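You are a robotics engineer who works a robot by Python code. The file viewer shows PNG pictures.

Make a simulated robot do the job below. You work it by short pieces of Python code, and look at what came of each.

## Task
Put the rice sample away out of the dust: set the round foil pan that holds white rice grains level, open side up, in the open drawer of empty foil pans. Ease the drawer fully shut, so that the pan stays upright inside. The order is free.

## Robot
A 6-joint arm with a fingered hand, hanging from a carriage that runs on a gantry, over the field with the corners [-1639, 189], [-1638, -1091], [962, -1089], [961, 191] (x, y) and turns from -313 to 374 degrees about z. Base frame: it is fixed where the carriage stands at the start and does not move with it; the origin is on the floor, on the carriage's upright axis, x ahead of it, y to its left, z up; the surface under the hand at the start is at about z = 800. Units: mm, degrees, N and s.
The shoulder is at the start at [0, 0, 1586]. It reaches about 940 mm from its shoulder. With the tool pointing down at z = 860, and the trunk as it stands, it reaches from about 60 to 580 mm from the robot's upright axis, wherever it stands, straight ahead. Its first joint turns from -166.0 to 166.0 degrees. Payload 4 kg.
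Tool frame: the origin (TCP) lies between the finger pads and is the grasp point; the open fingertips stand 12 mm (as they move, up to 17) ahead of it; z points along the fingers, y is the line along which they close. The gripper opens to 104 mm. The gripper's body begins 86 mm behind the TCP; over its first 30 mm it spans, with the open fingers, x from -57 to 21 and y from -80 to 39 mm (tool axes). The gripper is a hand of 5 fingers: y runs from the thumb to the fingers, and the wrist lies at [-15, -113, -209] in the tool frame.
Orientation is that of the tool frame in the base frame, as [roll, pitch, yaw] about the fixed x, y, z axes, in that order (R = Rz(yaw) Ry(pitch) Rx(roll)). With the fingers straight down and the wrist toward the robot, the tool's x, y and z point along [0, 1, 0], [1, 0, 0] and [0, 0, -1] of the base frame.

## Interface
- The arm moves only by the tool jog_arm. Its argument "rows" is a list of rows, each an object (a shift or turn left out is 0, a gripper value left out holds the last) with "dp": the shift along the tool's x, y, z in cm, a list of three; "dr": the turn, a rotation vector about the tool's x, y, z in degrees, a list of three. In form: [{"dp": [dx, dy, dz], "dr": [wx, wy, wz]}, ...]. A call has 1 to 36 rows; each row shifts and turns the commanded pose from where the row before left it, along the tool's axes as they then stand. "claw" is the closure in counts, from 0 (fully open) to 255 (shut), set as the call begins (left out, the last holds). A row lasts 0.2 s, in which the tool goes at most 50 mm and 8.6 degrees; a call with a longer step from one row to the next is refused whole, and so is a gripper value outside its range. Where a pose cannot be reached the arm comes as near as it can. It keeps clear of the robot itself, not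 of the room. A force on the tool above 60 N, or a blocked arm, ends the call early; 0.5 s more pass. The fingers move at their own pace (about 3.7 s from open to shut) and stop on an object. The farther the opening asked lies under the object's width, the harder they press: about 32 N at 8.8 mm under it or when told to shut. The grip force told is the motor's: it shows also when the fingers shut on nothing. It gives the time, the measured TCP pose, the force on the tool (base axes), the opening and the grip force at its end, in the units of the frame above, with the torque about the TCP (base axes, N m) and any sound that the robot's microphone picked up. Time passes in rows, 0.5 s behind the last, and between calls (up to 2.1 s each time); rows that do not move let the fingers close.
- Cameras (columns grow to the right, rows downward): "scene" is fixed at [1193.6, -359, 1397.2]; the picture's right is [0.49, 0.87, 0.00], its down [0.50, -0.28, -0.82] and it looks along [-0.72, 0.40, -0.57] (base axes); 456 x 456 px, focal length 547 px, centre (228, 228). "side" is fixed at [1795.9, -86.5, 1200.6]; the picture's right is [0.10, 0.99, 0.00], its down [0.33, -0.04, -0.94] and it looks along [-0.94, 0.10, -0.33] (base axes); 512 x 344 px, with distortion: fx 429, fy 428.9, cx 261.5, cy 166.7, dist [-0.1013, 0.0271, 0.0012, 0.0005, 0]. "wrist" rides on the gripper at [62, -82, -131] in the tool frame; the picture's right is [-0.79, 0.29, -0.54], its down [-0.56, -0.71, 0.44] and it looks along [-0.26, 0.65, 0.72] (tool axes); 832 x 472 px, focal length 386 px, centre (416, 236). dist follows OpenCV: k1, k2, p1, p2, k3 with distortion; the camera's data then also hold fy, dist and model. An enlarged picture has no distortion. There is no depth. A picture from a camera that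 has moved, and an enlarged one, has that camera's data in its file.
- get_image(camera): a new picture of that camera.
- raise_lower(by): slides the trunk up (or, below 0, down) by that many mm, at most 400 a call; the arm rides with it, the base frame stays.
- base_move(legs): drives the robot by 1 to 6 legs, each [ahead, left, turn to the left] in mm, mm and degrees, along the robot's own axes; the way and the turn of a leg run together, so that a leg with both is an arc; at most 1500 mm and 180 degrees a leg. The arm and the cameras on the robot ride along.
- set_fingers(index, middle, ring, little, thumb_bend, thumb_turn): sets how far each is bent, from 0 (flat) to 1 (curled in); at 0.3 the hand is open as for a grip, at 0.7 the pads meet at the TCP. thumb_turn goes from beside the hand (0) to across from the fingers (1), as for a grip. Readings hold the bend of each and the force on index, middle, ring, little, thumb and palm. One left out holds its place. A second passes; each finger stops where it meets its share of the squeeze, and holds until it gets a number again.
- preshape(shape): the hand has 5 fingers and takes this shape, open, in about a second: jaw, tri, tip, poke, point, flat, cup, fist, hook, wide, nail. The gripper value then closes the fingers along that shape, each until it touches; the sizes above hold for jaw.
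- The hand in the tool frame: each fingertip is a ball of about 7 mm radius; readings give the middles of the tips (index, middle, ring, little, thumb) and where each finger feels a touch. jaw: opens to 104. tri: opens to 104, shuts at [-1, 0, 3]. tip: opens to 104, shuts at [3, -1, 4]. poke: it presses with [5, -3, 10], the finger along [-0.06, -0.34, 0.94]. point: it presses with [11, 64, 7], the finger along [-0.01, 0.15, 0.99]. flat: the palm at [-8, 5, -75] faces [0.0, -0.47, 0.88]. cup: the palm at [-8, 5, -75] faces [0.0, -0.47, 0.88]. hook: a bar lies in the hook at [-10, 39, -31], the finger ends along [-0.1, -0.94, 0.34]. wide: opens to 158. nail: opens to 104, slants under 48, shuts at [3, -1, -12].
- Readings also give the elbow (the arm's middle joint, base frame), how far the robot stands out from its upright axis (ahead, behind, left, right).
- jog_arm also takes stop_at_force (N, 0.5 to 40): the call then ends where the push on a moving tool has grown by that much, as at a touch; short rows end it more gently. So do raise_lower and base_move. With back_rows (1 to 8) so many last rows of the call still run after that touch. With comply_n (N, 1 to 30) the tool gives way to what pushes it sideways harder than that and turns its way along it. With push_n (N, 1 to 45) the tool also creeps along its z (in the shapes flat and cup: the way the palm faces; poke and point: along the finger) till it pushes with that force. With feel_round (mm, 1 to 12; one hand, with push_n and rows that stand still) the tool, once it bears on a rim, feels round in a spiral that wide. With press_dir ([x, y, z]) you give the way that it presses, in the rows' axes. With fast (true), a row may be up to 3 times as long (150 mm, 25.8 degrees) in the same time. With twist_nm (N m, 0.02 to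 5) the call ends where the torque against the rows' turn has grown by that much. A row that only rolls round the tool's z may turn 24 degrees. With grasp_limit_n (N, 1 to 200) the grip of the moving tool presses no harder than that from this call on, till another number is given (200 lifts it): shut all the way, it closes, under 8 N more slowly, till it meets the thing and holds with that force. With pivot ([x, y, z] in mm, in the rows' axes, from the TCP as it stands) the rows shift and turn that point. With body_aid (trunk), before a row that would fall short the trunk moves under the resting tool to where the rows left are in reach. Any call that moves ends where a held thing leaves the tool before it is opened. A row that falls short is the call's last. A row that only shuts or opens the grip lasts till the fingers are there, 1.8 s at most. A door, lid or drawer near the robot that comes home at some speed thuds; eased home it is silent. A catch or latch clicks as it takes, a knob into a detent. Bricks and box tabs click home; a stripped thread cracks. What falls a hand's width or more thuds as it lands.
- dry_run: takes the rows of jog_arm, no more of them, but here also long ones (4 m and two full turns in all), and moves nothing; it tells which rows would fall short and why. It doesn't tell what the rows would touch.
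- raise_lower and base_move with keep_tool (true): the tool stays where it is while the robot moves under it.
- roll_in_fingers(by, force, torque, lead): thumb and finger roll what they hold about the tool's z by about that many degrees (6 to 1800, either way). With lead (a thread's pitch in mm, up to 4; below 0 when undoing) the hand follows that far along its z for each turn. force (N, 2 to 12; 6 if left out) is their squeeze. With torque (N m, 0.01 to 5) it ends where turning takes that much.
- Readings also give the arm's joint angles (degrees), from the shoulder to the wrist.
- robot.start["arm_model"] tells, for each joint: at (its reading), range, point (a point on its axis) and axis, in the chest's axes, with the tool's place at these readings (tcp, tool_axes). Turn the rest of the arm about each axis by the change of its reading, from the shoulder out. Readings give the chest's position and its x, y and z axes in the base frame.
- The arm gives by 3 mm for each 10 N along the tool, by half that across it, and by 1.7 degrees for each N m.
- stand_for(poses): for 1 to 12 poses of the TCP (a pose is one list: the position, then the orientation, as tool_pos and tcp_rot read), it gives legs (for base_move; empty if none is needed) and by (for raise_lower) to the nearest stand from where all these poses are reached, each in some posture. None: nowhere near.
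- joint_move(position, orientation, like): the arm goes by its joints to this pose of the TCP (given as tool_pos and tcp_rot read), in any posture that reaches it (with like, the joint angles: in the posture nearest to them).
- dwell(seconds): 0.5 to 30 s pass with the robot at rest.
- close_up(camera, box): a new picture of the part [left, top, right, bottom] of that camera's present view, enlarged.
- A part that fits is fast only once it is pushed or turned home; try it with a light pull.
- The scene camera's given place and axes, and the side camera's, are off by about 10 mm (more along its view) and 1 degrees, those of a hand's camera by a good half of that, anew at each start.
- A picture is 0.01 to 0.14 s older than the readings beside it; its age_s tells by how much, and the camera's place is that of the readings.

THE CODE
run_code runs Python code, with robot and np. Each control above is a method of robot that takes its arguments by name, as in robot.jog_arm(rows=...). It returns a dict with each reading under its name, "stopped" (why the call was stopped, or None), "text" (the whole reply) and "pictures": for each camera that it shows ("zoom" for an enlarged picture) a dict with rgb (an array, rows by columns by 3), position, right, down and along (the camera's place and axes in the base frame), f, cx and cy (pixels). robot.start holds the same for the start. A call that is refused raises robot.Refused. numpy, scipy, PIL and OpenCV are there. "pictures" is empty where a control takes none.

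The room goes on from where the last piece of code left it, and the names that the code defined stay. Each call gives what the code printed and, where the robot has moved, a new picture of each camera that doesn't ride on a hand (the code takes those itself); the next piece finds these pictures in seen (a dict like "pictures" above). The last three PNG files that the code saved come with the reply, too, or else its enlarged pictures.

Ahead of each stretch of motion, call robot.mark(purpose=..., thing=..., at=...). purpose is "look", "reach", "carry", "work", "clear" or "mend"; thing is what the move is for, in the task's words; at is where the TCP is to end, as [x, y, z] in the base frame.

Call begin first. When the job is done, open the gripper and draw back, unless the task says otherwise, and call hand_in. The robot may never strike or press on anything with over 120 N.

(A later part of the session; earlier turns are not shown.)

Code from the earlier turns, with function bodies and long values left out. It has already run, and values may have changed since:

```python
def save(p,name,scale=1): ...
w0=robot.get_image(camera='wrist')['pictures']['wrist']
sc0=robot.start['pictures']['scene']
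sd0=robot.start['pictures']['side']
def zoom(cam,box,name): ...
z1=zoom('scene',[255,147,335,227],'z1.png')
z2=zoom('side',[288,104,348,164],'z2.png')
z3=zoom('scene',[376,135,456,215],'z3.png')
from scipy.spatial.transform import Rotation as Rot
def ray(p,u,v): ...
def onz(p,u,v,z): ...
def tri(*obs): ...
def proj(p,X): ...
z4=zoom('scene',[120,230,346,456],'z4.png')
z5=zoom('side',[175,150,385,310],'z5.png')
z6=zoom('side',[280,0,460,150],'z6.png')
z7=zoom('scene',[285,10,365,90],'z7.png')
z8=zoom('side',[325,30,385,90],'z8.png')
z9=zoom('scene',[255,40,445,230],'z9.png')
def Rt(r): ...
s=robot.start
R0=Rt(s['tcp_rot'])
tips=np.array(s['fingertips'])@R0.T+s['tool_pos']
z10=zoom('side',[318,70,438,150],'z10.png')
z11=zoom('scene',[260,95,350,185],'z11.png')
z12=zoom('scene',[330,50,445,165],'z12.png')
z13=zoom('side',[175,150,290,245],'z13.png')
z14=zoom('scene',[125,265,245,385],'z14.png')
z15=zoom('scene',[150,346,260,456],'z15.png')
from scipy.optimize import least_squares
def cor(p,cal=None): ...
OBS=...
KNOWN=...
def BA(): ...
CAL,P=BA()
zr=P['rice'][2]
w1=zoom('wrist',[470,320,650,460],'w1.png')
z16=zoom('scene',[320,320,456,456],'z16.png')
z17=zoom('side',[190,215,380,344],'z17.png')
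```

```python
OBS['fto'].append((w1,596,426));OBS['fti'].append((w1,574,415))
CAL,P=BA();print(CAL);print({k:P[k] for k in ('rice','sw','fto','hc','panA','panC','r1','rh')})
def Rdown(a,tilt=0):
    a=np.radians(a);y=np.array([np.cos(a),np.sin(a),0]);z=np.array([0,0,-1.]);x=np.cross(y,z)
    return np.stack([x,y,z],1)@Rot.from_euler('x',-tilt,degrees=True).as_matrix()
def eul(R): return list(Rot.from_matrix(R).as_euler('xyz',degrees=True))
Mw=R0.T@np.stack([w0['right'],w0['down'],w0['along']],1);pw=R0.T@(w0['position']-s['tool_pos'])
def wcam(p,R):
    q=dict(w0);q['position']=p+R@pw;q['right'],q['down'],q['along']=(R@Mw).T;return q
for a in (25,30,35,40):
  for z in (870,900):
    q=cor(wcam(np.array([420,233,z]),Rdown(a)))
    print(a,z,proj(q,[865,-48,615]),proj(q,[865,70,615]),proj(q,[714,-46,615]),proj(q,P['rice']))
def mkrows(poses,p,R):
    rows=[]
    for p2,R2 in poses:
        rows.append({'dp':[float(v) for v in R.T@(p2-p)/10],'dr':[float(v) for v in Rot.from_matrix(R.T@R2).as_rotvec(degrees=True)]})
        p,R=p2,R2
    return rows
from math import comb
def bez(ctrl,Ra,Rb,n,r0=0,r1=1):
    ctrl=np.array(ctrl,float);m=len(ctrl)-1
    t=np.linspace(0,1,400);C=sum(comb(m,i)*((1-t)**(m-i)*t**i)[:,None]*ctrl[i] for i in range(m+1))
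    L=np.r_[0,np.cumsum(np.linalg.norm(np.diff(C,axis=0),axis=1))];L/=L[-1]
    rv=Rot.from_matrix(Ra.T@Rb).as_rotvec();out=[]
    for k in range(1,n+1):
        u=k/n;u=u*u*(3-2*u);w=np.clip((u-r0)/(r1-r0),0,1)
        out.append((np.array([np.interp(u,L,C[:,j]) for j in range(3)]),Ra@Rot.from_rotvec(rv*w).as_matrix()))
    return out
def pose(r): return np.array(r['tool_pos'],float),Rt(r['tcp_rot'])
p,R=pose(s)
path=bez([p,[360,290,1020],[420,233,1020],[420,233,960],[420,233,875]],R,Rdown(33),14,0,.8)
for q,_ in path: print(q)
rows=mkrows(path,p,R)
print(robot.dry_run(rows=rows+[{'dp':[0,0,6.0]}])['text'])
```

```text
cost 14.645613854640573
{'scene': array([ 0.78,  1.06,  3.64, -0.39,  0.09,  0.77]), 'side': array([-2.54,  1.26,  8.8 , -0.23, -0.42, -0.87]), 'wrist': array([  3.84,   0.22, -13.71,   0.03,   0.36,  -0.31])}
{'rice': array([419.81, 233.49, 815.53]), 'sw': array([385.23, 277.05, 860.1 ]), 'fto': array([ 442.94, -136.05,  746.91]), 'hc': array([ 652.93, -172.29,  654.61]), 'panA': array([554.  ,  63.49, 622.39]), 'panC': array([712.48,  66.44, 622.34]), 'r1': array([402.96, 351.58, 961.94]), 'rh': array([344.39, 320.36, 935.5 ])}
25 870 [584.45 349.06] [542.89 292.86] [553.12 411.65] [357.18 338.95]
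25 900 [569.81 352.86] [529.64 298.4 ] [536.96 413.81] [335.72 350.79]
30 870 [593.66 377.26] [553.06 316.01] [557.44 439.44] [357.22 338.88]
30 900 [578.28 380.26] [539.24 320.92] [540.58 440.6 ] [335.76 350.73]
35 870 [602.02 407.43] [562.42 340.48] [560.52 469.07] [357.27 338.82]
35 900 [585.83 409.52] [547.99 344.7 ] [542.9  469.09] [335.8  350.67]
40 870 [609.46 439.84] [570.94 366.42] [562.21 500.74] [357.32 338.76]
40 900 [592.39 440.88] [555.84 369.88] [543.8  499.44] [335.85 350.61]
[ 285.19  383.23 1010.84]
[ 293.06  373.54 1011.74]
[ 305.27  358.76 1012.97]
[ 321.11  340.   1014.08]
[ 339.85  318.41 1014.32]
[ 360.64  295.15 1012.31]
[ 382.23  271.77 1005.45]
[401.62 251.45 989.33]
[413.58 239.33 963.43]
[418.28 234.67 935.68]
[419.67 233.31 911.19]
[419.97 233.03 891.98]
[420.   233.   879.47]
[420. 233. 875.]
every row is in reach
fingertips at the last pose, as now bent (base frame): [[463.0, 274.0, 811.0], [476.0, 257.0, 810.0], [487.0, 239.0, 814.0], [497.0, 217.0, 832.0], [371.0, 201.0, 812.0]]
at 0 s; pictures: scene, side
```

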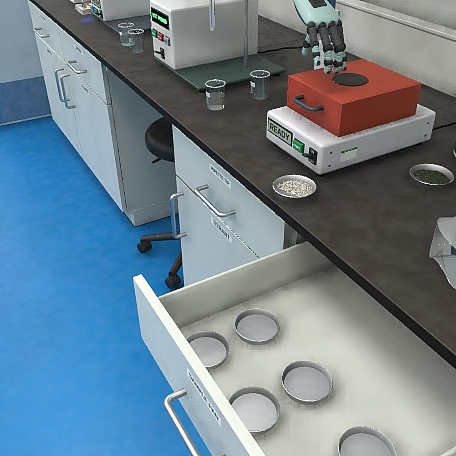

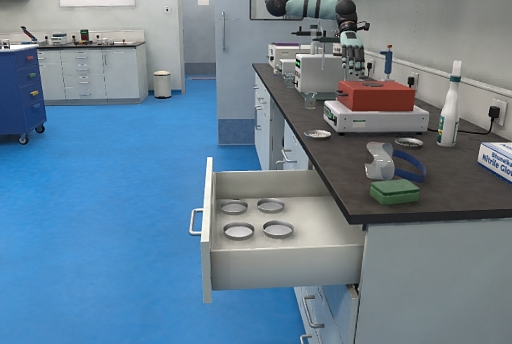

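```python
robot.mark(purpose='reach',thing='round foil pan that holds white rice grains',at=[420,233,815])
r=robot.preshape(shape='tri');print(r['text'])
r=robot.jog_arm(rows=rows);print(r['text'])
def wrist(name):
    w=robot.get_image(camera='wrist')['pictures']['wrist'];w['cam']='wrist';save(w,name);return w
def zoom(cam,box,name,k=1):
    z=robot.close_up(camera=cam,box=box)['pictures']['zoom'];z['cam']=cam
    save(z,name,k);return z
w2=wrist('w2.png')
a1=zoom('scene',[245,115,345,215],'a1.png',2)
a2=zoom('side',[280,85,360,145],'a2.png',2)
```

```text
time_s: 0.9
tool_pos: [282.4, 386.6, 1010.5]
tcp_rot: [-180.0, 0.0, 90.1]
ft_force: [-0.6, -0.3, -0.1]
moment: [-0.02, -0.03, -0.04]
finger_gap: 103.6
gripper_force: 0.0
shape: tri
bend: [0.3, 0.3, 0.94, 0.92, 0.3, 0.98]
finger forces: [0.1, 0.0, 0.1, 0.2, 0.1, 0.0]
fingertips: [[11.0, 58.0, 1.8], [-10.4, 59.4, 4.6], [-26.1, -6.5, -53.3], [-42.5, -11.6, -56.6], [-0.1, -58.8, 1.6]]
joint angles: [-76.3, 16.5, 0.0, 77.9, 82.2, -53.9, -7.3]
elbow: [35.6, 139.5, 1236.7]
trunk travel left (down, up): [-536.0, 62.0]
robot x, y, heading: [-0.4, 2.4, 0.1]
stands out: [359.0, 94.0, 466.0, 94.0]
chest position: [-0.5, -0.2, 1586.0]
chest axes: [[1.0, 0.0, 0.0], [0.0, 1.0, 0.0], [0.0, 0.0, 1.0]]
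time_s: 4.1
tool_pos: [419.1, 232.8, 873.7]
tcp_rot: [-179.8, 0.1, 123.0]
ft_force: [-0.3, -0.3, 0.4]
moment: [0.01, 0.03, 0.01]
finger_gap: 103.6
gripper_force: 0.1
shape: tri
bend: [0.3, 0.3, 0.95, 0.96, 0.3, 0.98]
finger forces: [0.0, 0.0, 0.0, 0.1, 0.0, 0.0]
fingertips: [[11.0, 58.0, 1.8], [-10.4, 59.4, 4.6], [-25.3, -7.4, -54.9], [-41.8, -9.8, -61.9], [-0.6, -59.8, 1.8]]
joint angles: [-24.2, 5.2, 0.0, 67.6, -6.4, -36.1, -3.3]
elbow: [63.0, 30.0, 1213.1]
joints allow a turn about the tool's z of: [80.0, -60.0]
trunk travel left (down, up): [-536.0, 62.0]
robot x, y, heading: [-0.4, 2.4, 0.1]
stands out: [494.0, 94.0, 285.0, 94.0]
chest position: [-0.5, -0.2, 1586.0]
chest axes: [[1.0, 0.0, 0.0], [0.0, 1.0, 0.0], [0.0, 0.0, 1.0]]
at 4 s; pictures: scene, side, w2.png, a1.png, a2.png
```

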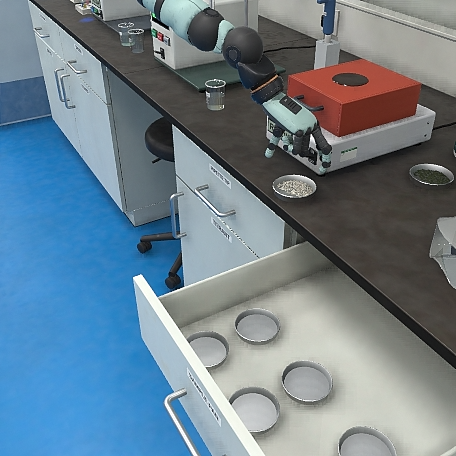

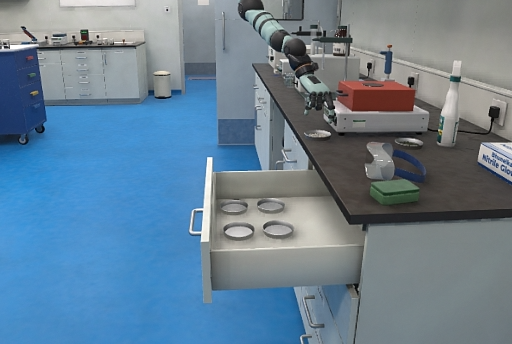

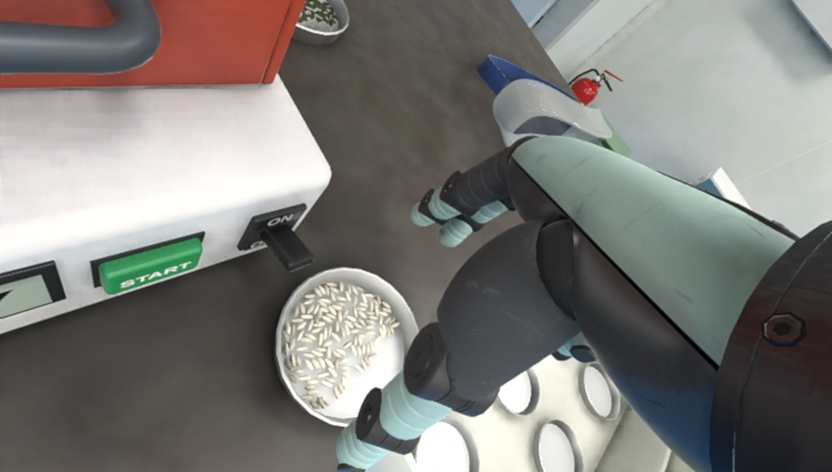

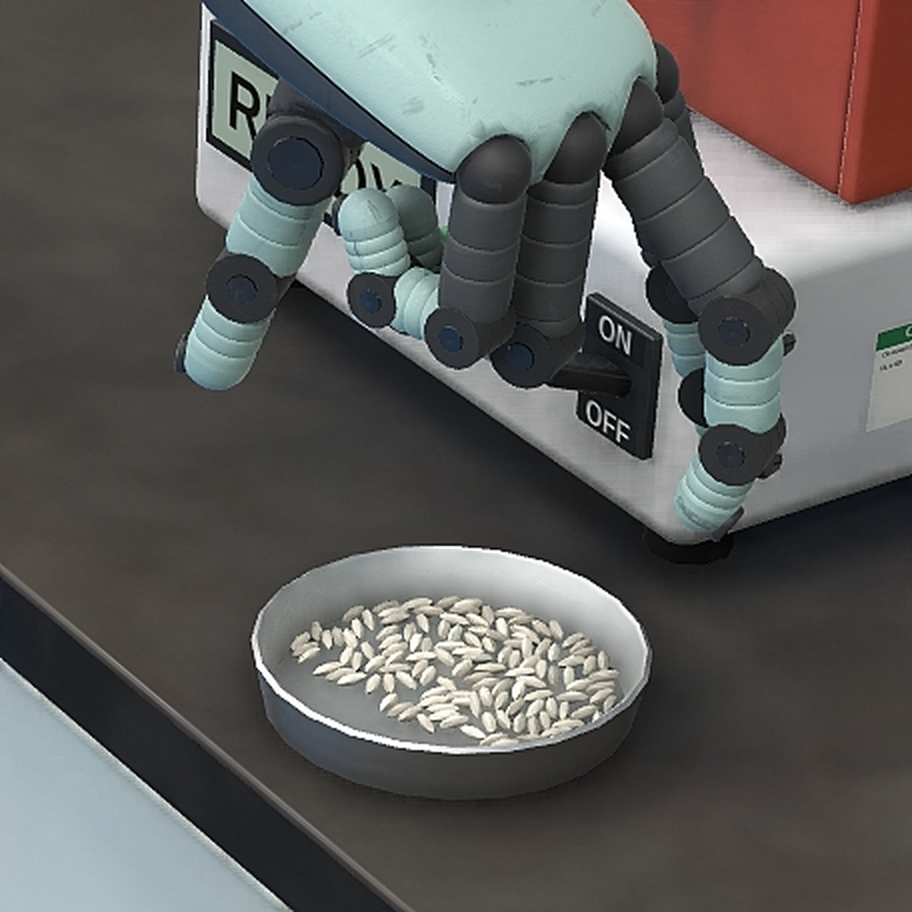

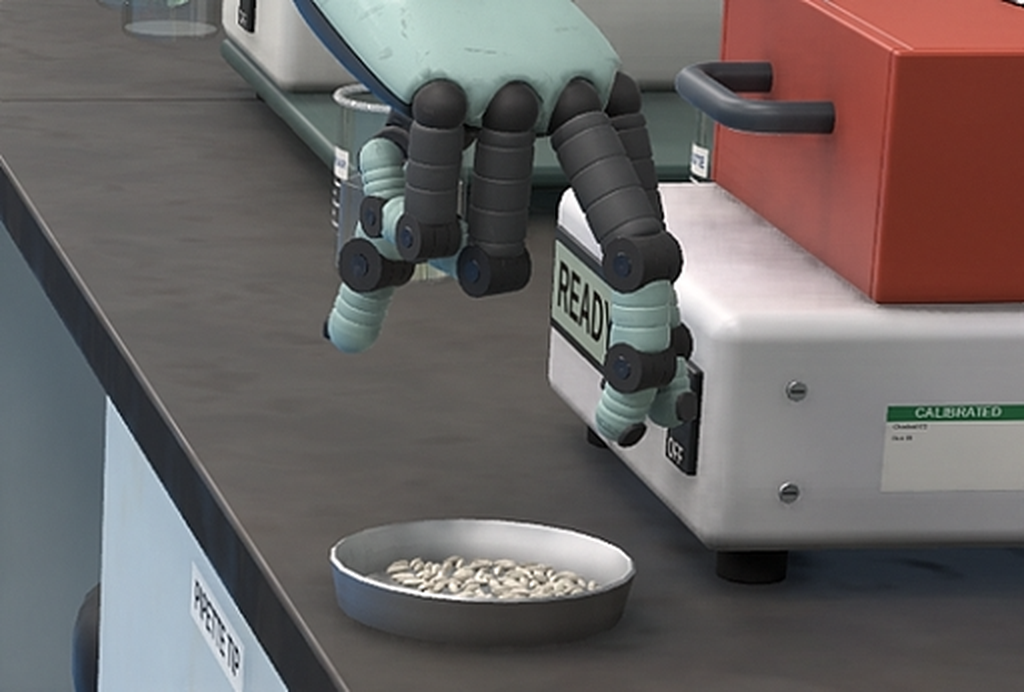

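```python
r_pre=r
w3=zoom('wrist',[225,195,445,435],'w3.png')
w4=zoom('wrist',[400,330,690,472],'w4.png')
a3=zoom('scene',[200,20,340,160],'a3.png',2)
p,R=pose(r);tips2=np.array(r['fingertips'])@R.T+p
print(tips2);print(proj(cor(a1),tips2)*2);print(proj(cor(a2),tips2)*2)
for n in ('rice','sw','r1b','panA','panC','rh','leaf'): print(n,proj(cor(w2),P[n]),proj(w2,P[n]))
```

```text
[[461.75 273.61 871.68]
 [474.57 256.41 868.91]
 [426.78 207.74 928.67]
 [433.77 192.61 935.71]
 [369.27 199.72 872.11]]
[[734.61 461.78]
 [706.42 518.53]
 [403.5  229.05]
 [364.26 227.86]
 [211.29 369.19]]
[[663.91 408.51]
 [614.76 429.54]
 [420.82 186.78]
 [374.59 167.24]
 [345.69 336.8 ]]
rice [350.91 339.64] [357.02 346.96]
sw [285.04 263.79] [286.11 267.23]
r1b [264.4   79.17] [262.67  67.06]
panA [444.76 461.32] [453.03 468.64]
panC [514.2  381.04] [523.02 384.44]
rh [145.83  45.71] [120.77  16.25]
leaf [295.41  -8.21] [296.22 -17.7 ]
at 4 s; pictures: w3.png, w4.png, a3.png
```

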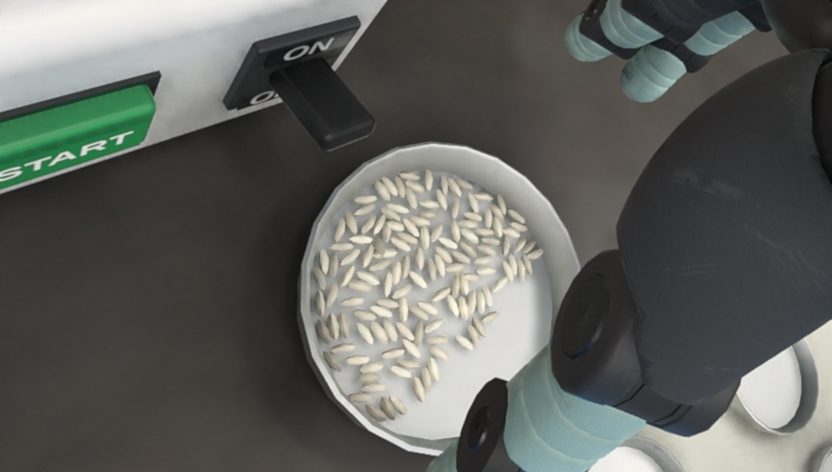

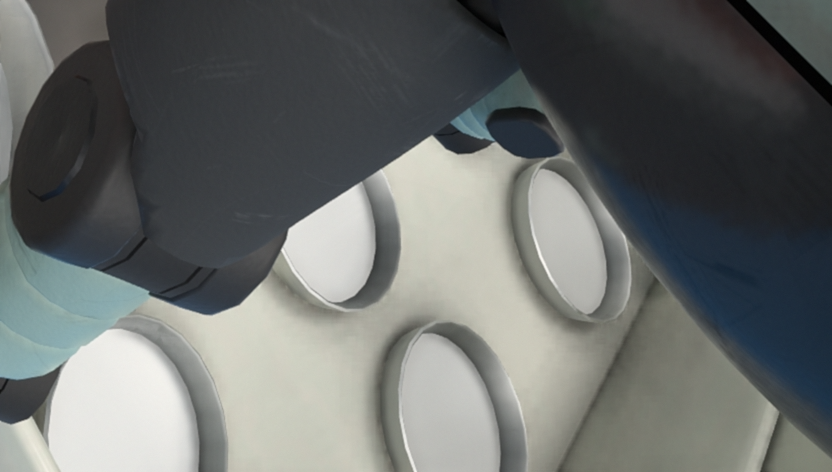

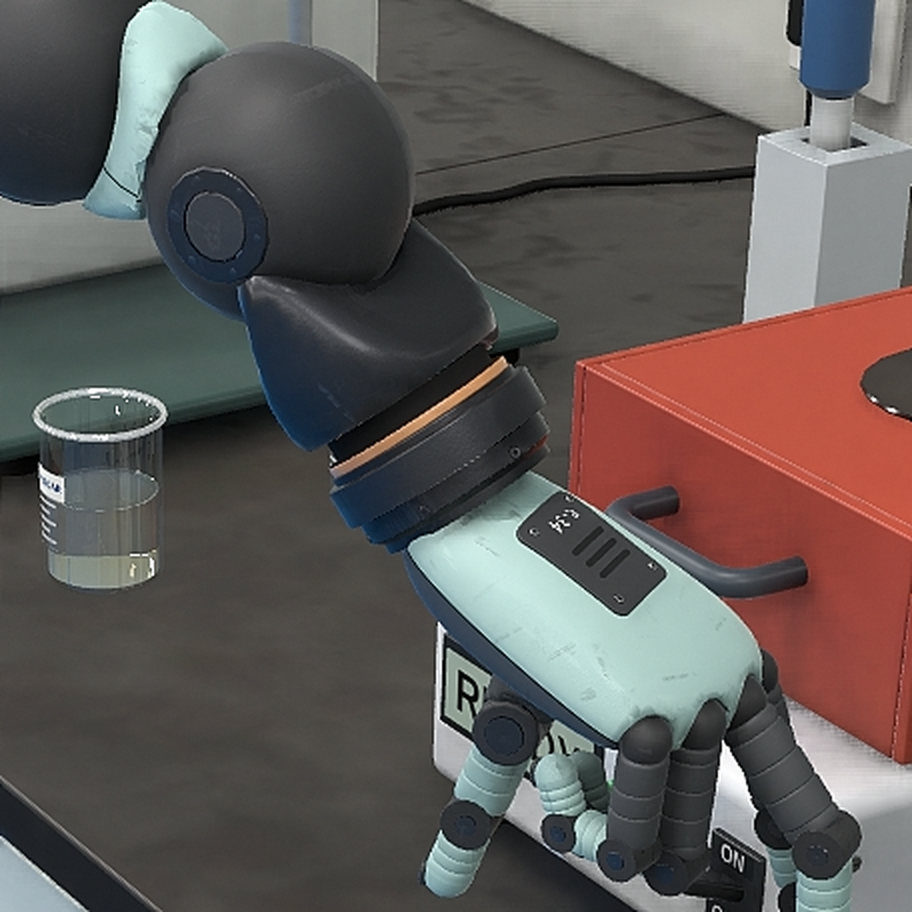

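```python
KNOWN+=[(tips2[1],a1,705/2,508/2),(tips2[4],a1,215/2,360/2),(tips2[3],a1,367/2,217/2),(tips2[1],a2,618/2,422/2),(tips2[4],a2,351/2,330/2),(tips2[0],a2,670/2,405/2),
 (tips2[0],w3,586,41),(tips2[1],w3,642,81)]
OBS['r1b'].append((w2,271,84))
CAL,P=BA();print(CAL);print({k:P[k] for k in ('rice','sw','fto','hc','panA','panC','r1','rh')})
def fitc(obs,c0,rad=None,z=None):
    def res(x):
        zz=x[2] if z is None else z; rr=x[3] if rad is None else rad
        out=[np.linalg.norm(onz(cor(p),u,v,zz)[:2]-x[:2])-rr for p,pts in obs for u,v in pts]
        return np.array(out+[1e-3*(x[2]-c0[2]),1e-3*(x[3]-45)])
    so=least_squares(res,list(c0)+[45]);return so.x,np.abs(so.fun).max()
rw=[(299,300),(304,258),(322,210),(352,176),(395,148),(440,143),(492,156),(545,197),(578,260),(308,350),(340,405),(400,445)]
rs=[(u/2,v/2) for u,v in [(251,640),(262,607),(320,567),(420,545),(520,554),(605,592),(651,650),(620,712),(550,745),(470,754),(360,738),(283,699)]]
print('wrist only',fitc([(w3,rw)],P['rice'],rad=44.7),fitc([(w3,rw)],P['rice'],z=P['rice'][2]))
print('both',fitc([(w3,rw),(a1,rs)],P['rice']))
zp=P['panA'][2]
print('E',fitc([(z16,[(u/2,v/2) for u,v in [(121,845),(135,790),(190,732),(275,711),(365,728),(450,785),(500,855),(511,900)]])],[865,70,zp],rad=44.7,z=zp))
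print('F',fitc([(w4,[(527,200),(535,168),(555,157),(630,260),(625,305),(600,322),(565,302),(537,255)])],[865,-48,zp],rad=44.7,z=zp))
print('D',fitc([(w4,[(398,390),(410,340),(440,321),(480,335),(510,380),(525,440),(410,455)])],[715,-48,zp],rad=44.7,z=zp))
print('C',fitc([(w4,[(382,172),(400,235),(388,288),(350,311),(310,292),(284,250)])],[715,68,zp],rad=44.7,z=zp))
print('floor: rice',tri((z1,226,317),(z1,226,316))[1])
# pan height from the near bottom edge
for zz in (799,800,801,802): print(zz,np.linalg.norm(onz(cor(a1),460/2,799/2,zz)[:2]-P['rice'][:2]),np.linalg.norm(onz(cor(a2),485/2,641/2,zz)[:2]-P['rice'][:2]))
```

```text
cost 17.55113618764162
{'scene': array([-0.44,  4.41, -3.93, -0.35,  0.08,  0.74]), 'side': array([-5.43,  3.22, -1.27, -0.26, -0.38, -0.9 ]), 'wrist': array([  2.54,   0.04, -15.1 ,   0.04,   0.38,  -0.33])}
{'rice': array([420.72, 232.58, 813.89]), 'sw': array([385.77, 276.48, 858.71]), 'fto': array([ 443.95, -139.36,  744.43]), 'hc': array([ 655.82, -175.85,  651.95]), 'panA': array([556.02,  61.51, 619.49]), 'panC': array([715.52,  64.46, 619.46]), 'r1': array([404.11, 351.08, 961.43]), 'rh': array([344.59, 320.07, 934.64])}
wrist only (array([420.69, 232.09, 815.97,  45.  ]), np.float64(0.6088497090741285)) (array([421.84, 232.04, 813.89,  45.16]), np.float64(0.6149819421277058))
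both (array([421.26, 231.73, 814.98,  45.18]), np.float64(1.0127560516639633))
E (array([872.85,  63.38, 619.49,  45.  ]), np.float64(0.34920983838407693))
F (array([881.99, -51.9 , 619.49,  45.  ]), np.float64(2.100025687708218))
D (array([721.91, -50.27, 619.49,  45.  ]), np.float64(1.037027409938986))
C (array([719.56,  62.61, 619.49,  45.  ]), np.float64(1.1473050386079748))
floor: rice [0.0, 0.0]
799 39.791452791192874 32.91351587145707
800 41.357231135988584 36.36957636866978
801 42.92361551013761 39.82688612486119
802 44.49054190401981 43.28514579528556
at 4 s; pictures: none, as the robot has not moved
```

```python
AM=robot.start['arm_model'];q0=np.array(AM['at']);rng=np.array(AM['range']);idx=[0,1,3,4,5,6]
def FK(q):
    Rr=np.eye(3);t=np.zeros(3);pts=[]
    for i in range(7):
        pt=np.array(AM['point'][i]);ax=np.array(AM['axis'][i]);pts.append(Rr@pt+t)
        if i==2: continue
        Ri=Rot.from_rotvec(ax*(q[i]-q0[i]),degrees=True).as_matrix()
        t=t+Rr@(pt-Ri@pt);Rr=Rr@Ri
    return Rr@np.array(AM['tcp'])+t,Rr@np.array(AM['tool_axes']).T,np.array(pts)
def IK(p,R,stand,qi):
    Rb=Rot.from_euler('z',stand[3],degrees=True).as_matrix();pl=Rb.T@(np.array(p)-stand[:3]);Rl=Rb.T@R
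    def res(x):
        q=np.zeros(7);q[idx]=x;a,b,_=FK(q);return np.r_[a-pl,200*Rot.from_matrix(Rl.T@b).as_rotvec()]
    so=least_squares(res,np.clip(np.array(qi)[idx],rng[idx,0]+.1,rng[idx,1]-.1),bounds=(rng[idx,0],rng[idx,1]))
    q=np.zeros(7);q[idx]=so.x
    return q,np.linalg.norm(so.fun),FK(q)[2]@Rb.T+stand[:3]
qn=np.array(r_pre['joint angles'])
print(FK(qn)[0]+[0,0,1586])
print(IK([421,232,815],Rdown(33),np.array([0,0,1586,0.]),qn)[:2])
for a,st in ((60,[366,-311,1346,27]),(75,[400,-380,1300,35]),(75,[480,-370,1346,42]),(90,[600,-390,1346,57]),(90,[480,-370,1346,42]),(90,[480,-450,1280,42])):
    st=np.array(st,float);q=qn;print('a',a,st)
    for pp in ([636,85,660],[636,145,620],[650,40,800],[690,-200,800],[700,-265,700],[700,-265,625],[700,-100,625],[700,90,625]):
        q,e,pts=IK(pp,Rdown(a),st,q);print('  ',pp,q.round(0),round(e,1),'elbow',pts[3].round(0),'j5',pts[4].round(0))
```

```text
[420.25 233.23 873.96]
(array([-24.03,  11.68,   0.  ,  46.8 ,  -5.79, -21.72,  -5.03]), np.float64(2.170089784704907e-13))
a 60 [ 366. -311. 1346.   27.]
   [636, 85, 660] [-23.   3.   0.  75.  -8. -41.  -3.] 0.0 elbow [ 404. -265.  973.] j5 [552. -86. 885.]
   [636, 145, 620] [-30.  15.   0.  51.  -2. -29.  -2.] 0.0 elbow [ 440. -198.  993.] j5 [556. -22. 860.]
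   [650, 40, 800] [-12.  -1.   0. 105. -32. -66.  13.] 0.0 elbow [ 389. -293.  969.] j5 [ 582. -138.  993.]
   [690, -200, 800] [ 40.  -7.   0. 111. -84. -56.  17.] 22.8 elbow [ 360. -310.  968.] j5 [ 602. -365.  995.]
   [700, -265, 700] [ 54.  -1.   0.  86. -80. -52.  -8.] 0.0 elbow [ 394. -325.  969.] j5 [ 610. -434.  910.]
   [700, -265, 625] [ 52.  -0.   0.  69. -61. -47. -31.] 0.0 elbow [ 399. -326.  970.] j5 [ 595. -418.  848.]
   [700, -100, 625] [ 16.  -2.   0.  73. -35. -39. -18.] 0.0 elbow [ 390. -306.  969.] j5 [ 606. -262.  855.]
   [700, 90, 625] [-16.  14.   0.  53. -12. -31.  -7.] 0.0 elbow [ 460. -222.  991.] j5 [616. -76. 863.]
a 75 [ 400. -380. 1300.   35.]
   [636, 85, 660] [-19.  10.   0.  75. -18. -48.  -3.] 0.0 elbow [ 458. -299.  935.] j5 [ 598. -103.  876.]
   [636, 145, 620] [-25.  21.   0.  51. -11. -36.  -6.] 0.0 elbow [ 486. -232.  963.] j5 [598. -39. 853.]
   [650, 40, 800] [ -7.  11.   0. 102. -63. -69.  34.] 0.0 elbow [ 478. -309.  937.] j5 [ 658. -147.  996.]
   [690, -200, 800] [ 34.  -9.   0. 120. -84. -56.  20.] 46.9 elbow [ 379. -381.  923.] j5 [ 622. -375.  979.]
   [700, -265, 700] [ 48.  -6.   0.  99. -84. -54.  -1.] 23.0 elbow [ 400. -380.  922.] j5 [ 641. -436.  900.]
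   [700, -265, 625] [ 50.  -2.   0.  81. -76. -52. -18.] 0.0 elbow [ 421. -386.  923.] j5 [ 647. -447.  838.]
   [700, -100, 625] [ 14.  -0.   0.  80. -45. -46. -12.] 0.0 elbow [ 433. -367.  924.] j5 [ 654. -285.  844.]
   [700, 90, 625] [-13.  19.   0.  55. -20. -39.  -9.] 0.0 elbow [ 506. -262.  957.] j5 [658. -94. 854.]
a 75 [ 480. -370. 1346.   42.]
   [636, 85, 660] [-24.   4.   0.  74.  -7. -41.  -2.] 0.0 elbow [ 505. -315.  973.] j5 [ 599. -102.  885.]
   [636, 145, 620] [-28.  17.   0.  48.  -3. -29.  -2.] 0.0 elbow [ 530. -233.  998.] j5 [601. -37. 862.]
   [650, 40, 800] [-14.  -3.   0. 107. -29. -66.  11.] 0.0 elbow [ 490. -355.  969.] j5 [ 629. -150.  993.]
   [690, -200, 800] [ 44. -20.   0. 122. -84. -56.  13.] 25.8 elbow [ 390. -367.  979.] j5 [ 638. -375.  997.]
   [700, -265, 700] [ 64. -16.   0.  99. -84. -54. -15.] 11.5 elbow [ 419. -345.  974.] j5 [ 641. -436.  908.]
   [700, -265, 625] [ 65. -13.   0.  81. -70. -51. -36.] 0.0 elbow [ 437. -351.  971.] j5 [ 633. -436.  844.]
   [700, -100, 625] [ 15. -10.   0.  81. -35. -39. -18.] 0.0 elbow [ 455. -383.  969.] j5 [ 652. -281.  855.]
   [700, 90, 625] [-15.  12.   0.  57. -13. -32.  -8.] 0.0 elbow [ 543. -273.  986.] j5 [661. -92. 862.]
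a 90 [ 600. -390. 1346.   57.]
   [636, 85, 660] [-23.   3.   0.  75.  -8. -41.  -3.] 0.0 elbow [ 609. -335.  972.] j5 [ 649. -105.  885.]
   [636, 145, 620] [-25.  17.   0.  49.  -5. -29.  -4.] 0.0 elbow [ 620. -246.  997.] j5 [649. -40. 861.]
   [650, 40, 800] [-15.  -5.   0. 109. -27. -66.  11.] 0.0 elbow [ 602. -384.  968.] j5 [ 678. -149.  992.]
   [690, -200, 800] [ 48. -31.   0. 130. -84. -56.   7.] 22.4 elbow [ 438. -416. 1006.] j5 [ 684. -376. 1004.]
   [700, -265, 700] [ 78. -31.   0. 108. -84. -59. -30.] 26.3 elbow [ 452. -333. 1003.] j5 [ 668. -416.  912.]
   [700, -265, 625] [ 93. -25.   0.  86. -83. -61. -51.] 0.0 elbow [ 502. -317.  989.] j5 [ 662. -436.  839.]
   [700, -100, 625] [ 11. -17.   0.  87. -32. -37. -17.] 0.0 elbow [ 548. -443.  976.] j5 [ 701. -287.  857.]
   [700, 90, 625] [-13.   9.   0.  61. -15. -34.  -8.] 0.0 elbow [ 633. -301.  980.] j5 [709. -97. 860.]
a 90 [ 480. -370. 1346.   42.]
   [636, 85, 660] [-16.   7.   0.  71. -25. -42.  -9.] 0.0 elbow [ 522. -302.  977.] j5 [ 643. -105.  885.]
   [636, 145, 620] [-22.  20.   0.  43. -17. -28. -13.] 0.0 elbow [ 553. -221. 1007.] j5 [643. -39. 863.]
   [650, 40, 800] [ -5.   3.   0. 101. -62. -62.  22.] 0.0 elbow [ 521. -326.  973.] j5 [ 691. -147. 1000.]
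   [690, -200, 800] [ 40. -18.   0. 120. -84. -56.   3.] 50.2 elbow [ 397. -372.  977.] j5 [ 645. -365.  990.]
   [700, -265, 700] [ 58. -13.   0.  96. -84. -57. -23.] 32.4 elbow [ 432. -356.  971.] j5 [ 662. -423.  903.]
   [700, -265, 625] [ 63.  -6.   0.  74. -79. -55. -39.] 0.0 elbow [ 476. -369.  968.] j5 [ 675. -445.  840.]
   [700, -100, 625] [ 21.  -4.   0.  75. -50. -43. -25.] 0.0 elbow [ 488. -367.  968.] j5 [ 693. -286.  851.]
   [700, 90, 625] [ -9.  17.   0.  49. -27. -33. -18.] 0.0 elbow [ 570. -258.  997.] j5 [702. -95. 863.]
a 90 [ 480. -450. 1280.   42.]
   [636, 85, 660] [-22.  16.   0.  70. -24. -49.  -3.] 0.0 elbow [ 541. -324.  929.] j5 [ 648. -106.  874.]
   [636, 145, 620] [-26.  30.   0.  40. -16. -34.  -9.] 0.0 elbow [ 563. -245.  974.] j5 [644. -42. 855.]
   [650, 40, 800] [-12.  18.   0.  96. -72. -68.  40.] 0.0 elbow [ 569. -329.  933.] j5 [ 712. -136.  999.]
   [690, -200, 800] [ 23. -12.   0. 127. -84. -57.  24.] 52.3 elbow [ 438. -464.  905.] j5 [ 665. -388.  974.]
   [700, -265, 700] [ 39. -13.   0. 110. -84. -55.   1.] 31.6 elbow [ 429. -452.  906.] j5 [ 678. -441.  897.]
   [700, -265, 625] [ 43.  -8.   0.  91. -82. -53. -12.] 0.0 elbow [ 463. -450.  903.] j5 [ 703. -456.  836.]
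   [700, -100, 625] [  7.  -0.   0.  84. -49. -49.  -8.] 0.0 elbow [ 510. -429.  904.] j5 [ 707. -291.  840.]
   [700, 90, 625] [-15.  24.   0.  50. -25. -40. -11.] 0.0 elbow [ 583. -290.  953.] j5 [706. -99. 853.]
at 4 s; pictures: none, as the robot has not moved
```

```python
tipm=np.array([0,59,4.])
for a,ap,th in ((65,65,32),(70,70,37),(70,75,37),(75,80,42),(80,85,47),(90,90,57),(80,80,55)):
    off=Rot.from_euler('z',th,degrees=True).apply([440,215,0])
    st=np.array([636-off[0],85-off[1],1346,th]);q=qn;print('a',a,ap,st)
    L=[([636,85,660],Rdown(a)),([636,145,620],Rdown(a)),([640,40,770],Rdown(a,12)),([660,-120,810],Rdown(ap,28))]
    for t in ([700,-170,790],[710,-170,705],[710,0,705],[710,190,705]): L.append((t-Rdown(ap,40)@tipm,Rdown(ap,40)))
    for pp,RR in L:
        q,e,pts=IK(pp,RR,st,q);print('  ',np.round(pp),q.round(0),round(e,1),'elbow',pts[3].round(0),'j5',pts[4].round(0))
print(Rdown(90,40))
```

```text
a 65 65 [ 376.79 -330.49 1346.     32.  ]
   [636  85 660] [-20.   5.   0.  72. -11. -41.  -4.] 0.0 elbow [ 422. -274.  975.] j5 [566. -92. 886.]
   [636 145 620] [-26.  18.   0.  47.  -5. -28.  -4.] 0.0 elbow [ 459. -202. 1000.] j5 [570. -27. 862.]
   [640  40 770] [ -8.  -7.   0. 101. -26. -44.   2.] 0.0 elbow [ 368. -338.  968.] j5 [ 557. -178.  947.]
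   [ 660 -120  810] [ 47. -15.   0. 106. -80. -25.   1.] 0.0 elbow [ 319. -315.  973.] j5 [ 557. -377.  941.]
   [ 680. -213.  755.] [ 65. -10.   0.  82. -84. -17. -21.] 43.3 elbow [ 354. -316.  969.] j5 [ 540. -437.  857.]
   [ 690. -213.  670.] [ 71.  19.   0.   7. -84. -18. -66.] 0.7 elbow [ 499. -431. 1003.] j5 [ 558. -478.  766.]
   [690. -43. 670.] [ 32.  21.   0.   2. -70.  18. -61.] 11.5 elbow [ 545. -330. 1008.] j5 [ 605. -329.  766.]
   [690. 147. 670.] [-11.  30.   0.   2. -30.  40. -25.] 3.2 elbow [ 539. -181. 1039.] j5 [ 612. -114.  811.]
a 70 70 [ 413.99 -351.51 1346.     37.  ]
   [636  85 660] [-20.   5.   0.  72. -11. -41.  -4.] 0.0 elbow [ 454. -291.  975.] j5 [582. -97. 886.]
   [636 145 620] [-25.  19.   0.  46.  -6. -28.  -4.] 0.0 elbow [ 488. -214. 1002.] j5 [585. -32. 863.]
   [640  40 770] [ -9.  -8.   0. 102. -26. -44.   2.] 0.0 elbow [ 404. -362.  968.] j5 [ 576. -184.  947.]
   [ 660 -120  810] [ 48. -17.   0. 108. -82. -25.   1.] 0.0 elbow [ 338. -336.  976.] j5 [ 580. -385.  941.]
   [ 684. -215.  755.] [ 67. -14.   0.  86. -84. -19. -22.] 53.5 elbow [ 369. -326.  972.] j5 [ 562. -436.  861.]
   [ 694. -215.  670.] [ 76.  20.   0.   2. -84. -22. -72.] 4.3 elbow [ 540. -452. 1004.] j5 [ 583. -486.  762.]
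   [694. -45. 670.] [ 33.  20.   0.   2. -72.  16. -63.] 12.7 elbow [ 577. -342. 1005.] j5 [ 633. -338.  763.]
   [694. 145. 670.] [ -9.  30.   0.   2. -32.  39. -27.] 1.9 elbow [ 569. -193. 1040.] j5 [ 638. -122.  812.]
a 70 75 [ 413.99 -351.51 1346.     37.  ]
   [636  85 660] [-20.   5.   0.  72. -11. -41.  -4.] 0.0 elbow [ 454. -291.  975.] j5 [582. -97. 886.]
   [636 145 620] [-25.  19.   0.  46.  -6. -28.  -4.] 0.0 elbow [ 488. -214. 1002.] j5 [585. -32. 863.]
   [640  40 770] [ -9.  -8.   0. 102. -26. -44.   2.] 0.0 elbow [ 404. -362.  968.] j5 [ 576. -184.  947.]
   [ 660 -120  810] [ 47. -15.   0. 106. -84. -25.   1.] 7.3 elbow [ 353. -341.  973.] j5 [ 596. -384.  941.]
   [ 688. -216.  755.] [ 64. -11.   0.  84. -84. -20. -22.] 63.4 elbow [ 381. -334.  970.] j5 [ 580. -437.  861.]
   [ 698. -216.  670.] [ 73.  22.   0.   2. -84. -24. -70.] 6.1 elbow [ 554. -453. 1010.] j5 [ 606. -491.  770.]
   [698. -46. 670.] [ 35.  22.   0.   2. -72.  10. -63.] 6.5 elbow [ 588. -344. 1011.] j5 [ 652. -341.  770.]
   [698. 144. 670.] [ -5.  25.   0.  16. -36.  28. -28.] 2.9 elbow [ 556. -223. 1021.] j5 [ 654. -135.  809.]
a 75 80 [ 452.88 -369.19 1346.     42.  ]
   [636  85 660] [-20.   5.   0.  72. -11. -41.  -4.] 0.0 elbow [ 487. -305.  975.] j5 [ 598. -101.  886.]
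   [636 145 620] [-24.  19.   0.  45.  -6. -28.  -4.] 0.0 elbow [ 517. -224. 1003.] j5 [600. -36. 863.]
   [640  40 770] [-10.  -8.   0. 102. -25. -44.   2.] 0.0 elbow [ 442. -383.  969.] j5 [ 596. -189.  947.]
   [ 660 -120  810] [ 48. -18.   0. 109. -84. -26.  -0.] 9.5 elbow [ 372. -361.  977.] j5 [ 617. -386.  942.]
   [ 692. -217.  755.] [ 66. -15.   0.  88. -84. -21. -22.] 72.3 elbow [ 397. -345.  973.] j5 [ 603. -434.  866.]
   [ 702. -217.  670.] [ 76.  20.   0.   2. -84. -28. -73.] 12.8 elbow [ 587. -462. 1005.] j5 [ 634. -494.  763.]
   [702. -47. 670.] [ 36.  21.   0.   2. -74.   9. -64.] 8.0 elbow [ 621. -352. 1008.] j5 [ 681. -346.  767.]
   [702. 143. 670.] [ -3.  25.   0.  16. -38.  27. -29.] 4.1 elbow [ 588. -233. 1021.] j5 [ 681. -139.  809.]
a 80 85 [ 493.16 -383.43 1346.     47.  ]
   [636  85 660] [-20.   5.   0.  72. -11. -41.  -4.] 0.0 elbow [ 522. -317.  975.] j5 [ 614. -104.  886.]
   [636 145 620] [-23.  20.   0.  44.  -6. -27.  -5.] 0.0 elbow [ 547. -231. 1005.] j5 [616. -38. 863.]
   [640  40 770] [-10.  -9.   0. 102. -24. -44.   2.] 0.0 elbow [ 482. -400.  969.] j5 [ 616. -192.  947.]
   [ 660 -120  810] [ 48. -21.   0. 111. -84. -26.  -2.] 10.7 elbow [ 393. -381.  982.] j5 [ 639. -387.  943.]
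   [ 696. -218.  755.] [ 66. -18.   0.  92. -84. -23. -23.] 80.6 elbow [ 415. -356.  977.] j5 [ 627. -430.  871.]
   [ 706. -218.  670.] [ 81.  18.   0.   2. -84. -31. -75.] 20.1 elbow [ 620. -468. 1000.] j5 [ 661. -495.  756.]
   [706. -48. 670.] [ 38.  20.   0.   2. -75.   8. -65.] 9.5 elbow [ 655. -357. 1005.] j5 [ 711. -348.  763.]
   [706. 142. 670.] [ -1.  25.   0.  16. -39.  26. -30.] 5.1 elbow [ 621. -240. 1021.] j5 [ 708. -142.  810.]
a 90 90 [ 576.67 -401.11 1346.     57.  ]
   [636  85 660] [-20.   5.   0.  72. -11. -41.  -4.] 0.0 elbow [ 594. -331.  975.] j5 [ 648. -105.  886.]
   [636 145 620] [-22.  20.   0.  43.  -7. -27.  -5.] 0.0 elbow [ 609. -239. 1006.] j5 [648. -39. 864.]
   [640  40 770] [-12.  -9.   0. 103. -22. -44.   2.] 0.0 elbow [ 568. -424.  969.] j5 [ 657. -193.  947.]
   [ 660 -120  810] [ 53. -29.   0. 114. -84. -25.  -5.] 1.6 elbow [ 429. -411.  998.] j5 [ 671. -395.  943.]
   [ 700. -218.  755.] [ 70. -27.   0.  99. -84. -26. -24.] 88.0 elbow [ 446. -371.  993.] j5 [ 663. -421.  883.]
   [ 710. -218.  670.] [ 77. -13.   0.  63. -84. -28. -46.] 69.6 elbow [ 533. -385.  971.] j5 [ 686. -442.  784.]
   [710. -48. 670.] [ 36.  -6.   0.  55. -66.   3. -38.] 0.0 elbow [ 577. -401.  968.] j5 [ 728. -344.  778.]
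   [710. 142. 670.] [ -1.  19.   0.  26. -35.  25. -24.] 0.0 elbow [ 660. -267. 1003.] j5 [ 739. -141.  803.]
a 80 80 [ 559.74 -398.75 1346.     55.  ]
   [636  85 660] [-24.   5.   0.  73.  -1. -41.  -0.] 0.0 elbow [ 573. -333.  974.] j5 [ 618. -105.  886.]
   [636 145 620] [-26.  19.   0.  45.   0. -27.   0.] 0.0 elbow [ 586. -241. 1003.] j5 [619. -39. 863.]
   [640  40 770] [-20. -11.   0. 104.  -5. -44.   0.] 0.0 elbow [ 551. -431.  970.] j5 [ 615. -192.  947.]
   [ 660 -120  810] [ 51. -34.   0. 116. -73. -23.  -7.] 0.0 elbow [ 384. -411. 1012.] j5 [ 623. -394.  944.]
   [ 692. -217.  755.] [ 75. -29.   0.  99. -84. -24. -24.] 76.7 elbow [ 422. -348.  998.] j5 [ 628. -424.  881.]
   [ 702. -217.  670.] [ 82. -16.   0.  66. -84. -26. -45.] 60.5 elbow [ 499. -367.  975.] j5 [ 644. -442.  787.]
   [702. -47. 670.] [ 28. -12.   0.  63. -52.  11. -30.] 0.0 elbow [ 523. -418.  970.] j5 [ 673. -340.  788.]
   [702. 143. 670.] [-12.  11.   0.  41. -14.  24.  -9.] 0.0 elbow [ 604. -297.  985.] j5 [ 672. -140.  804.]
[[-1.    0.    0.  ]
 [ 0.    0.77  0.64]
 [ 0.    0.64 -0.77]]
at 4 s; pictures: none, as the robot has not moved
```

```python
for a in (50,55,60):
  for h in (50,55,60,65,70):
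    st=np.array([650-500*np.cos(np.radians(h)),88-500*np.sin(np.radians(h)),1346,h-26]);q=qn;out=[]
    for pp,aa in (([650,88,660],a),([650,150,618],a),([650,50,740],a),([660,-60,785],a),([680,-205,782],a),([690,-262,700],a),([690,-262,625],a+10),([690,85,625],a+10)):
        q,e,pts=IK(pp,Rdown(aa),st,q);out.append((int(q[3]),int(q[4]),int(e)))
    print(a,h,st.round(0),out)
```

```text
50 50 [ 329. -295. 1346.   24.] [(71, -2, 0), (44, 2, 0), (93, -8, 0), (108, -45, 0), (105, -83, 1), (86, -69, 0), (63, -60, 0), (51, -15, 0)]
50 55 [ 363. -322. 1346.   29.] [(71, 4, 0), (43, 6, 0), (94, 0, 0), (111, -31, 0), (111, -81, 0), (93, -68, 0), (71, -59, 0), (53, -10, 0)]
50 60 [ 400. -345. 1346.   34.] [(71, 10, 0), (41, 11, 0), (94, 10, 0), (113, -14, 0), (116, -74, 0), (98, -65, 0), (78, -58, 0), (55, -5, 0)]
50 65 [ 439. -365. 1346.   39.] [(70, 16, 0), (38, 15, 0), (94, 20, 0), (115, 5, 0), (121, -63, 0), (103, -60, 0), (83, -56, 0), (57, 0, 0)]
50 70 [ 479. -382. 1346.   44.] [(69, 21, 0), (35, 18, 0), (93, 30, 0), (116, 26, 0), (124, -45, 0), (107, -55, 0), (88, -53, 0), (58, 4, 0)]
55 50 [ 329. -295. 1346.   24.] [(70, -8, 0), (43, -2, 0), (92, -17, 0), (106, -56, 0), (104, -83, 9), (83, -74, 0), (60, -62, 0), (48, -19, 0)]
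55 55 [ 363. -322. 1346.   29.] [(71, -2, 0), (43, 2, 0), (93, -8, 0), (110, -44, 0), (109, -83, 5), (90, -73, 0), (68, -63, 0), (52, -15, 0)]
55 60 [ 400. -345. 1346.   34.] [(71, 4, 0), (42, 6, 0), (94, 1, 0), (113, -28, 0), (114, -82, 0), (96, -71, 0), (75, -62, 0), (54, -10, 0)]
55 65 [ 439. -365. 1346.   39.] [(71, 10, 0), (40, 10, 0), (94, 11, 0), (115, -10, 0), (119, -74, 0), (102, -68, 0), (81, -60, 0), (56, -6, 0)]
55 70 [ 479. -382. 1346.   44.] [(70, 16, 0), (38, 14, 0), (94, 21, 0), (116, 10, 0), (123, -60, 0), (106, -63, 0), (86, -58, 0), (58, -1, 0)]
60 50 [ 329. -295. 1346.   24.] [(69, -13, 0), (42, -7, 0), (91, -26, 0), (104, -65, 0), (102, -83, 18), (80, -78, 0), (56, -65, 0), (45, -24, 0)]
60 55 [ 363. -322. 1346.   29.] [(70, -8, 0), (42, -2, 0), (93, -17, 0), (108, -55, 0), (108, -83, 13), (87, -78, 0), (65, -66, 0), (49, -20, 0)]
60 60 [ 400. -345. 1346.   34.] [(71, -2, 0), (42, 1, 0), (94, -7, 0), (111, -42, 0), (113, -83, 6), (94, -76, 0), (73, -65, 0), (52, -15, 0)]
60 65 [ 439. -365. 1346.   39.] [(71, 4, 0), (41, 5, 0), (94, 2, 0), (114, -25, 0), (118, -83, 0), (100, -74, 0), (79, -64, 0), (55, -11, 0)]
60 70 [ 479. -382. 1346.   44.] [(71, 10, 0), (39, 10, 0), (94, 12, 0), (116, -5, 0), (122, -73, 0), (104, -71, 0), (84, -62, 0), (57, -6, 0)]
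at 4 s; pictures: none, as the robot has not moved
```

```python
def brief(r):
    print({k:r.get(k) for k in ('stopped','time_s','tool_pos','tcp_rot','ft_force','finger_gap','gripper_force','finger forces','fingertips','joint angles','robot x, y, heading','chest position')})
p,R=pose(r_pre)
robot.mark(purpose='reach',thing='round foil pan that holds white rice grains',at=[421,232,815])
path=bez([p,[421,232,850],[421,232,815]],R,Rdown(33),7)
r=robot.jog_arm(rows=mkrows(path,p,R),stop_at_force=3);print(r['text'])
w5=wrist('w5.png')
a1=zoom('scene',[250,130,340,220],'a1.png',2)
a2=zoom('side',[280,95,360,150],'a2.png',2)
```

```text
time_s: 7.0
tool_pos: [423.2, 231.3, 815.8]
tcp_rot: [179.7, -0.1, 123.0]
ft_force: [0.2, 0.1, 0.2]
moment: [-0.02, -0.02, -0.01]
finger_gap: 103.6
gripper_force: 0.0
shape: tri
bend: [0.3, 0.3, 0.95, 0.96, 0.3, 0.98]
finger forces: [0.0, 0.0, 0.1, 0.0, 0.0, 0.0]
fingertips: [[11.0, 58.0, 1.8], [-10.4, 59.4, 4.6], [-25.3, -7.4, -54.9], [-41.8, -9.8, -61.9], [-0.6, -59.8, 1.8]]
joint angles: [-23.9, 12.0, 0.0, 46.3, -6.0, -21.2, -5.0]
elbow: [105.0, 44.8, 1225.1]
joints allow a turn about the tool's z of: [50.0, -30.0]
trunk travel left (down, up): [-536.0, 62.0]
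robot x, y, heading: [-0.4, 2.4, 0.1]
stands out: [497.0, 94.0, 285.0, 94.0]
chest position: [-0.5, -0.2, 1586.0]
chest axes: [[1.0, 0.0, 0.0], [0.0, 1.0, 0.0], [0.0, 0.0, 1.0]]
at 7 s; pictures: scene, side, w5.png, a1.png, a2.png
```

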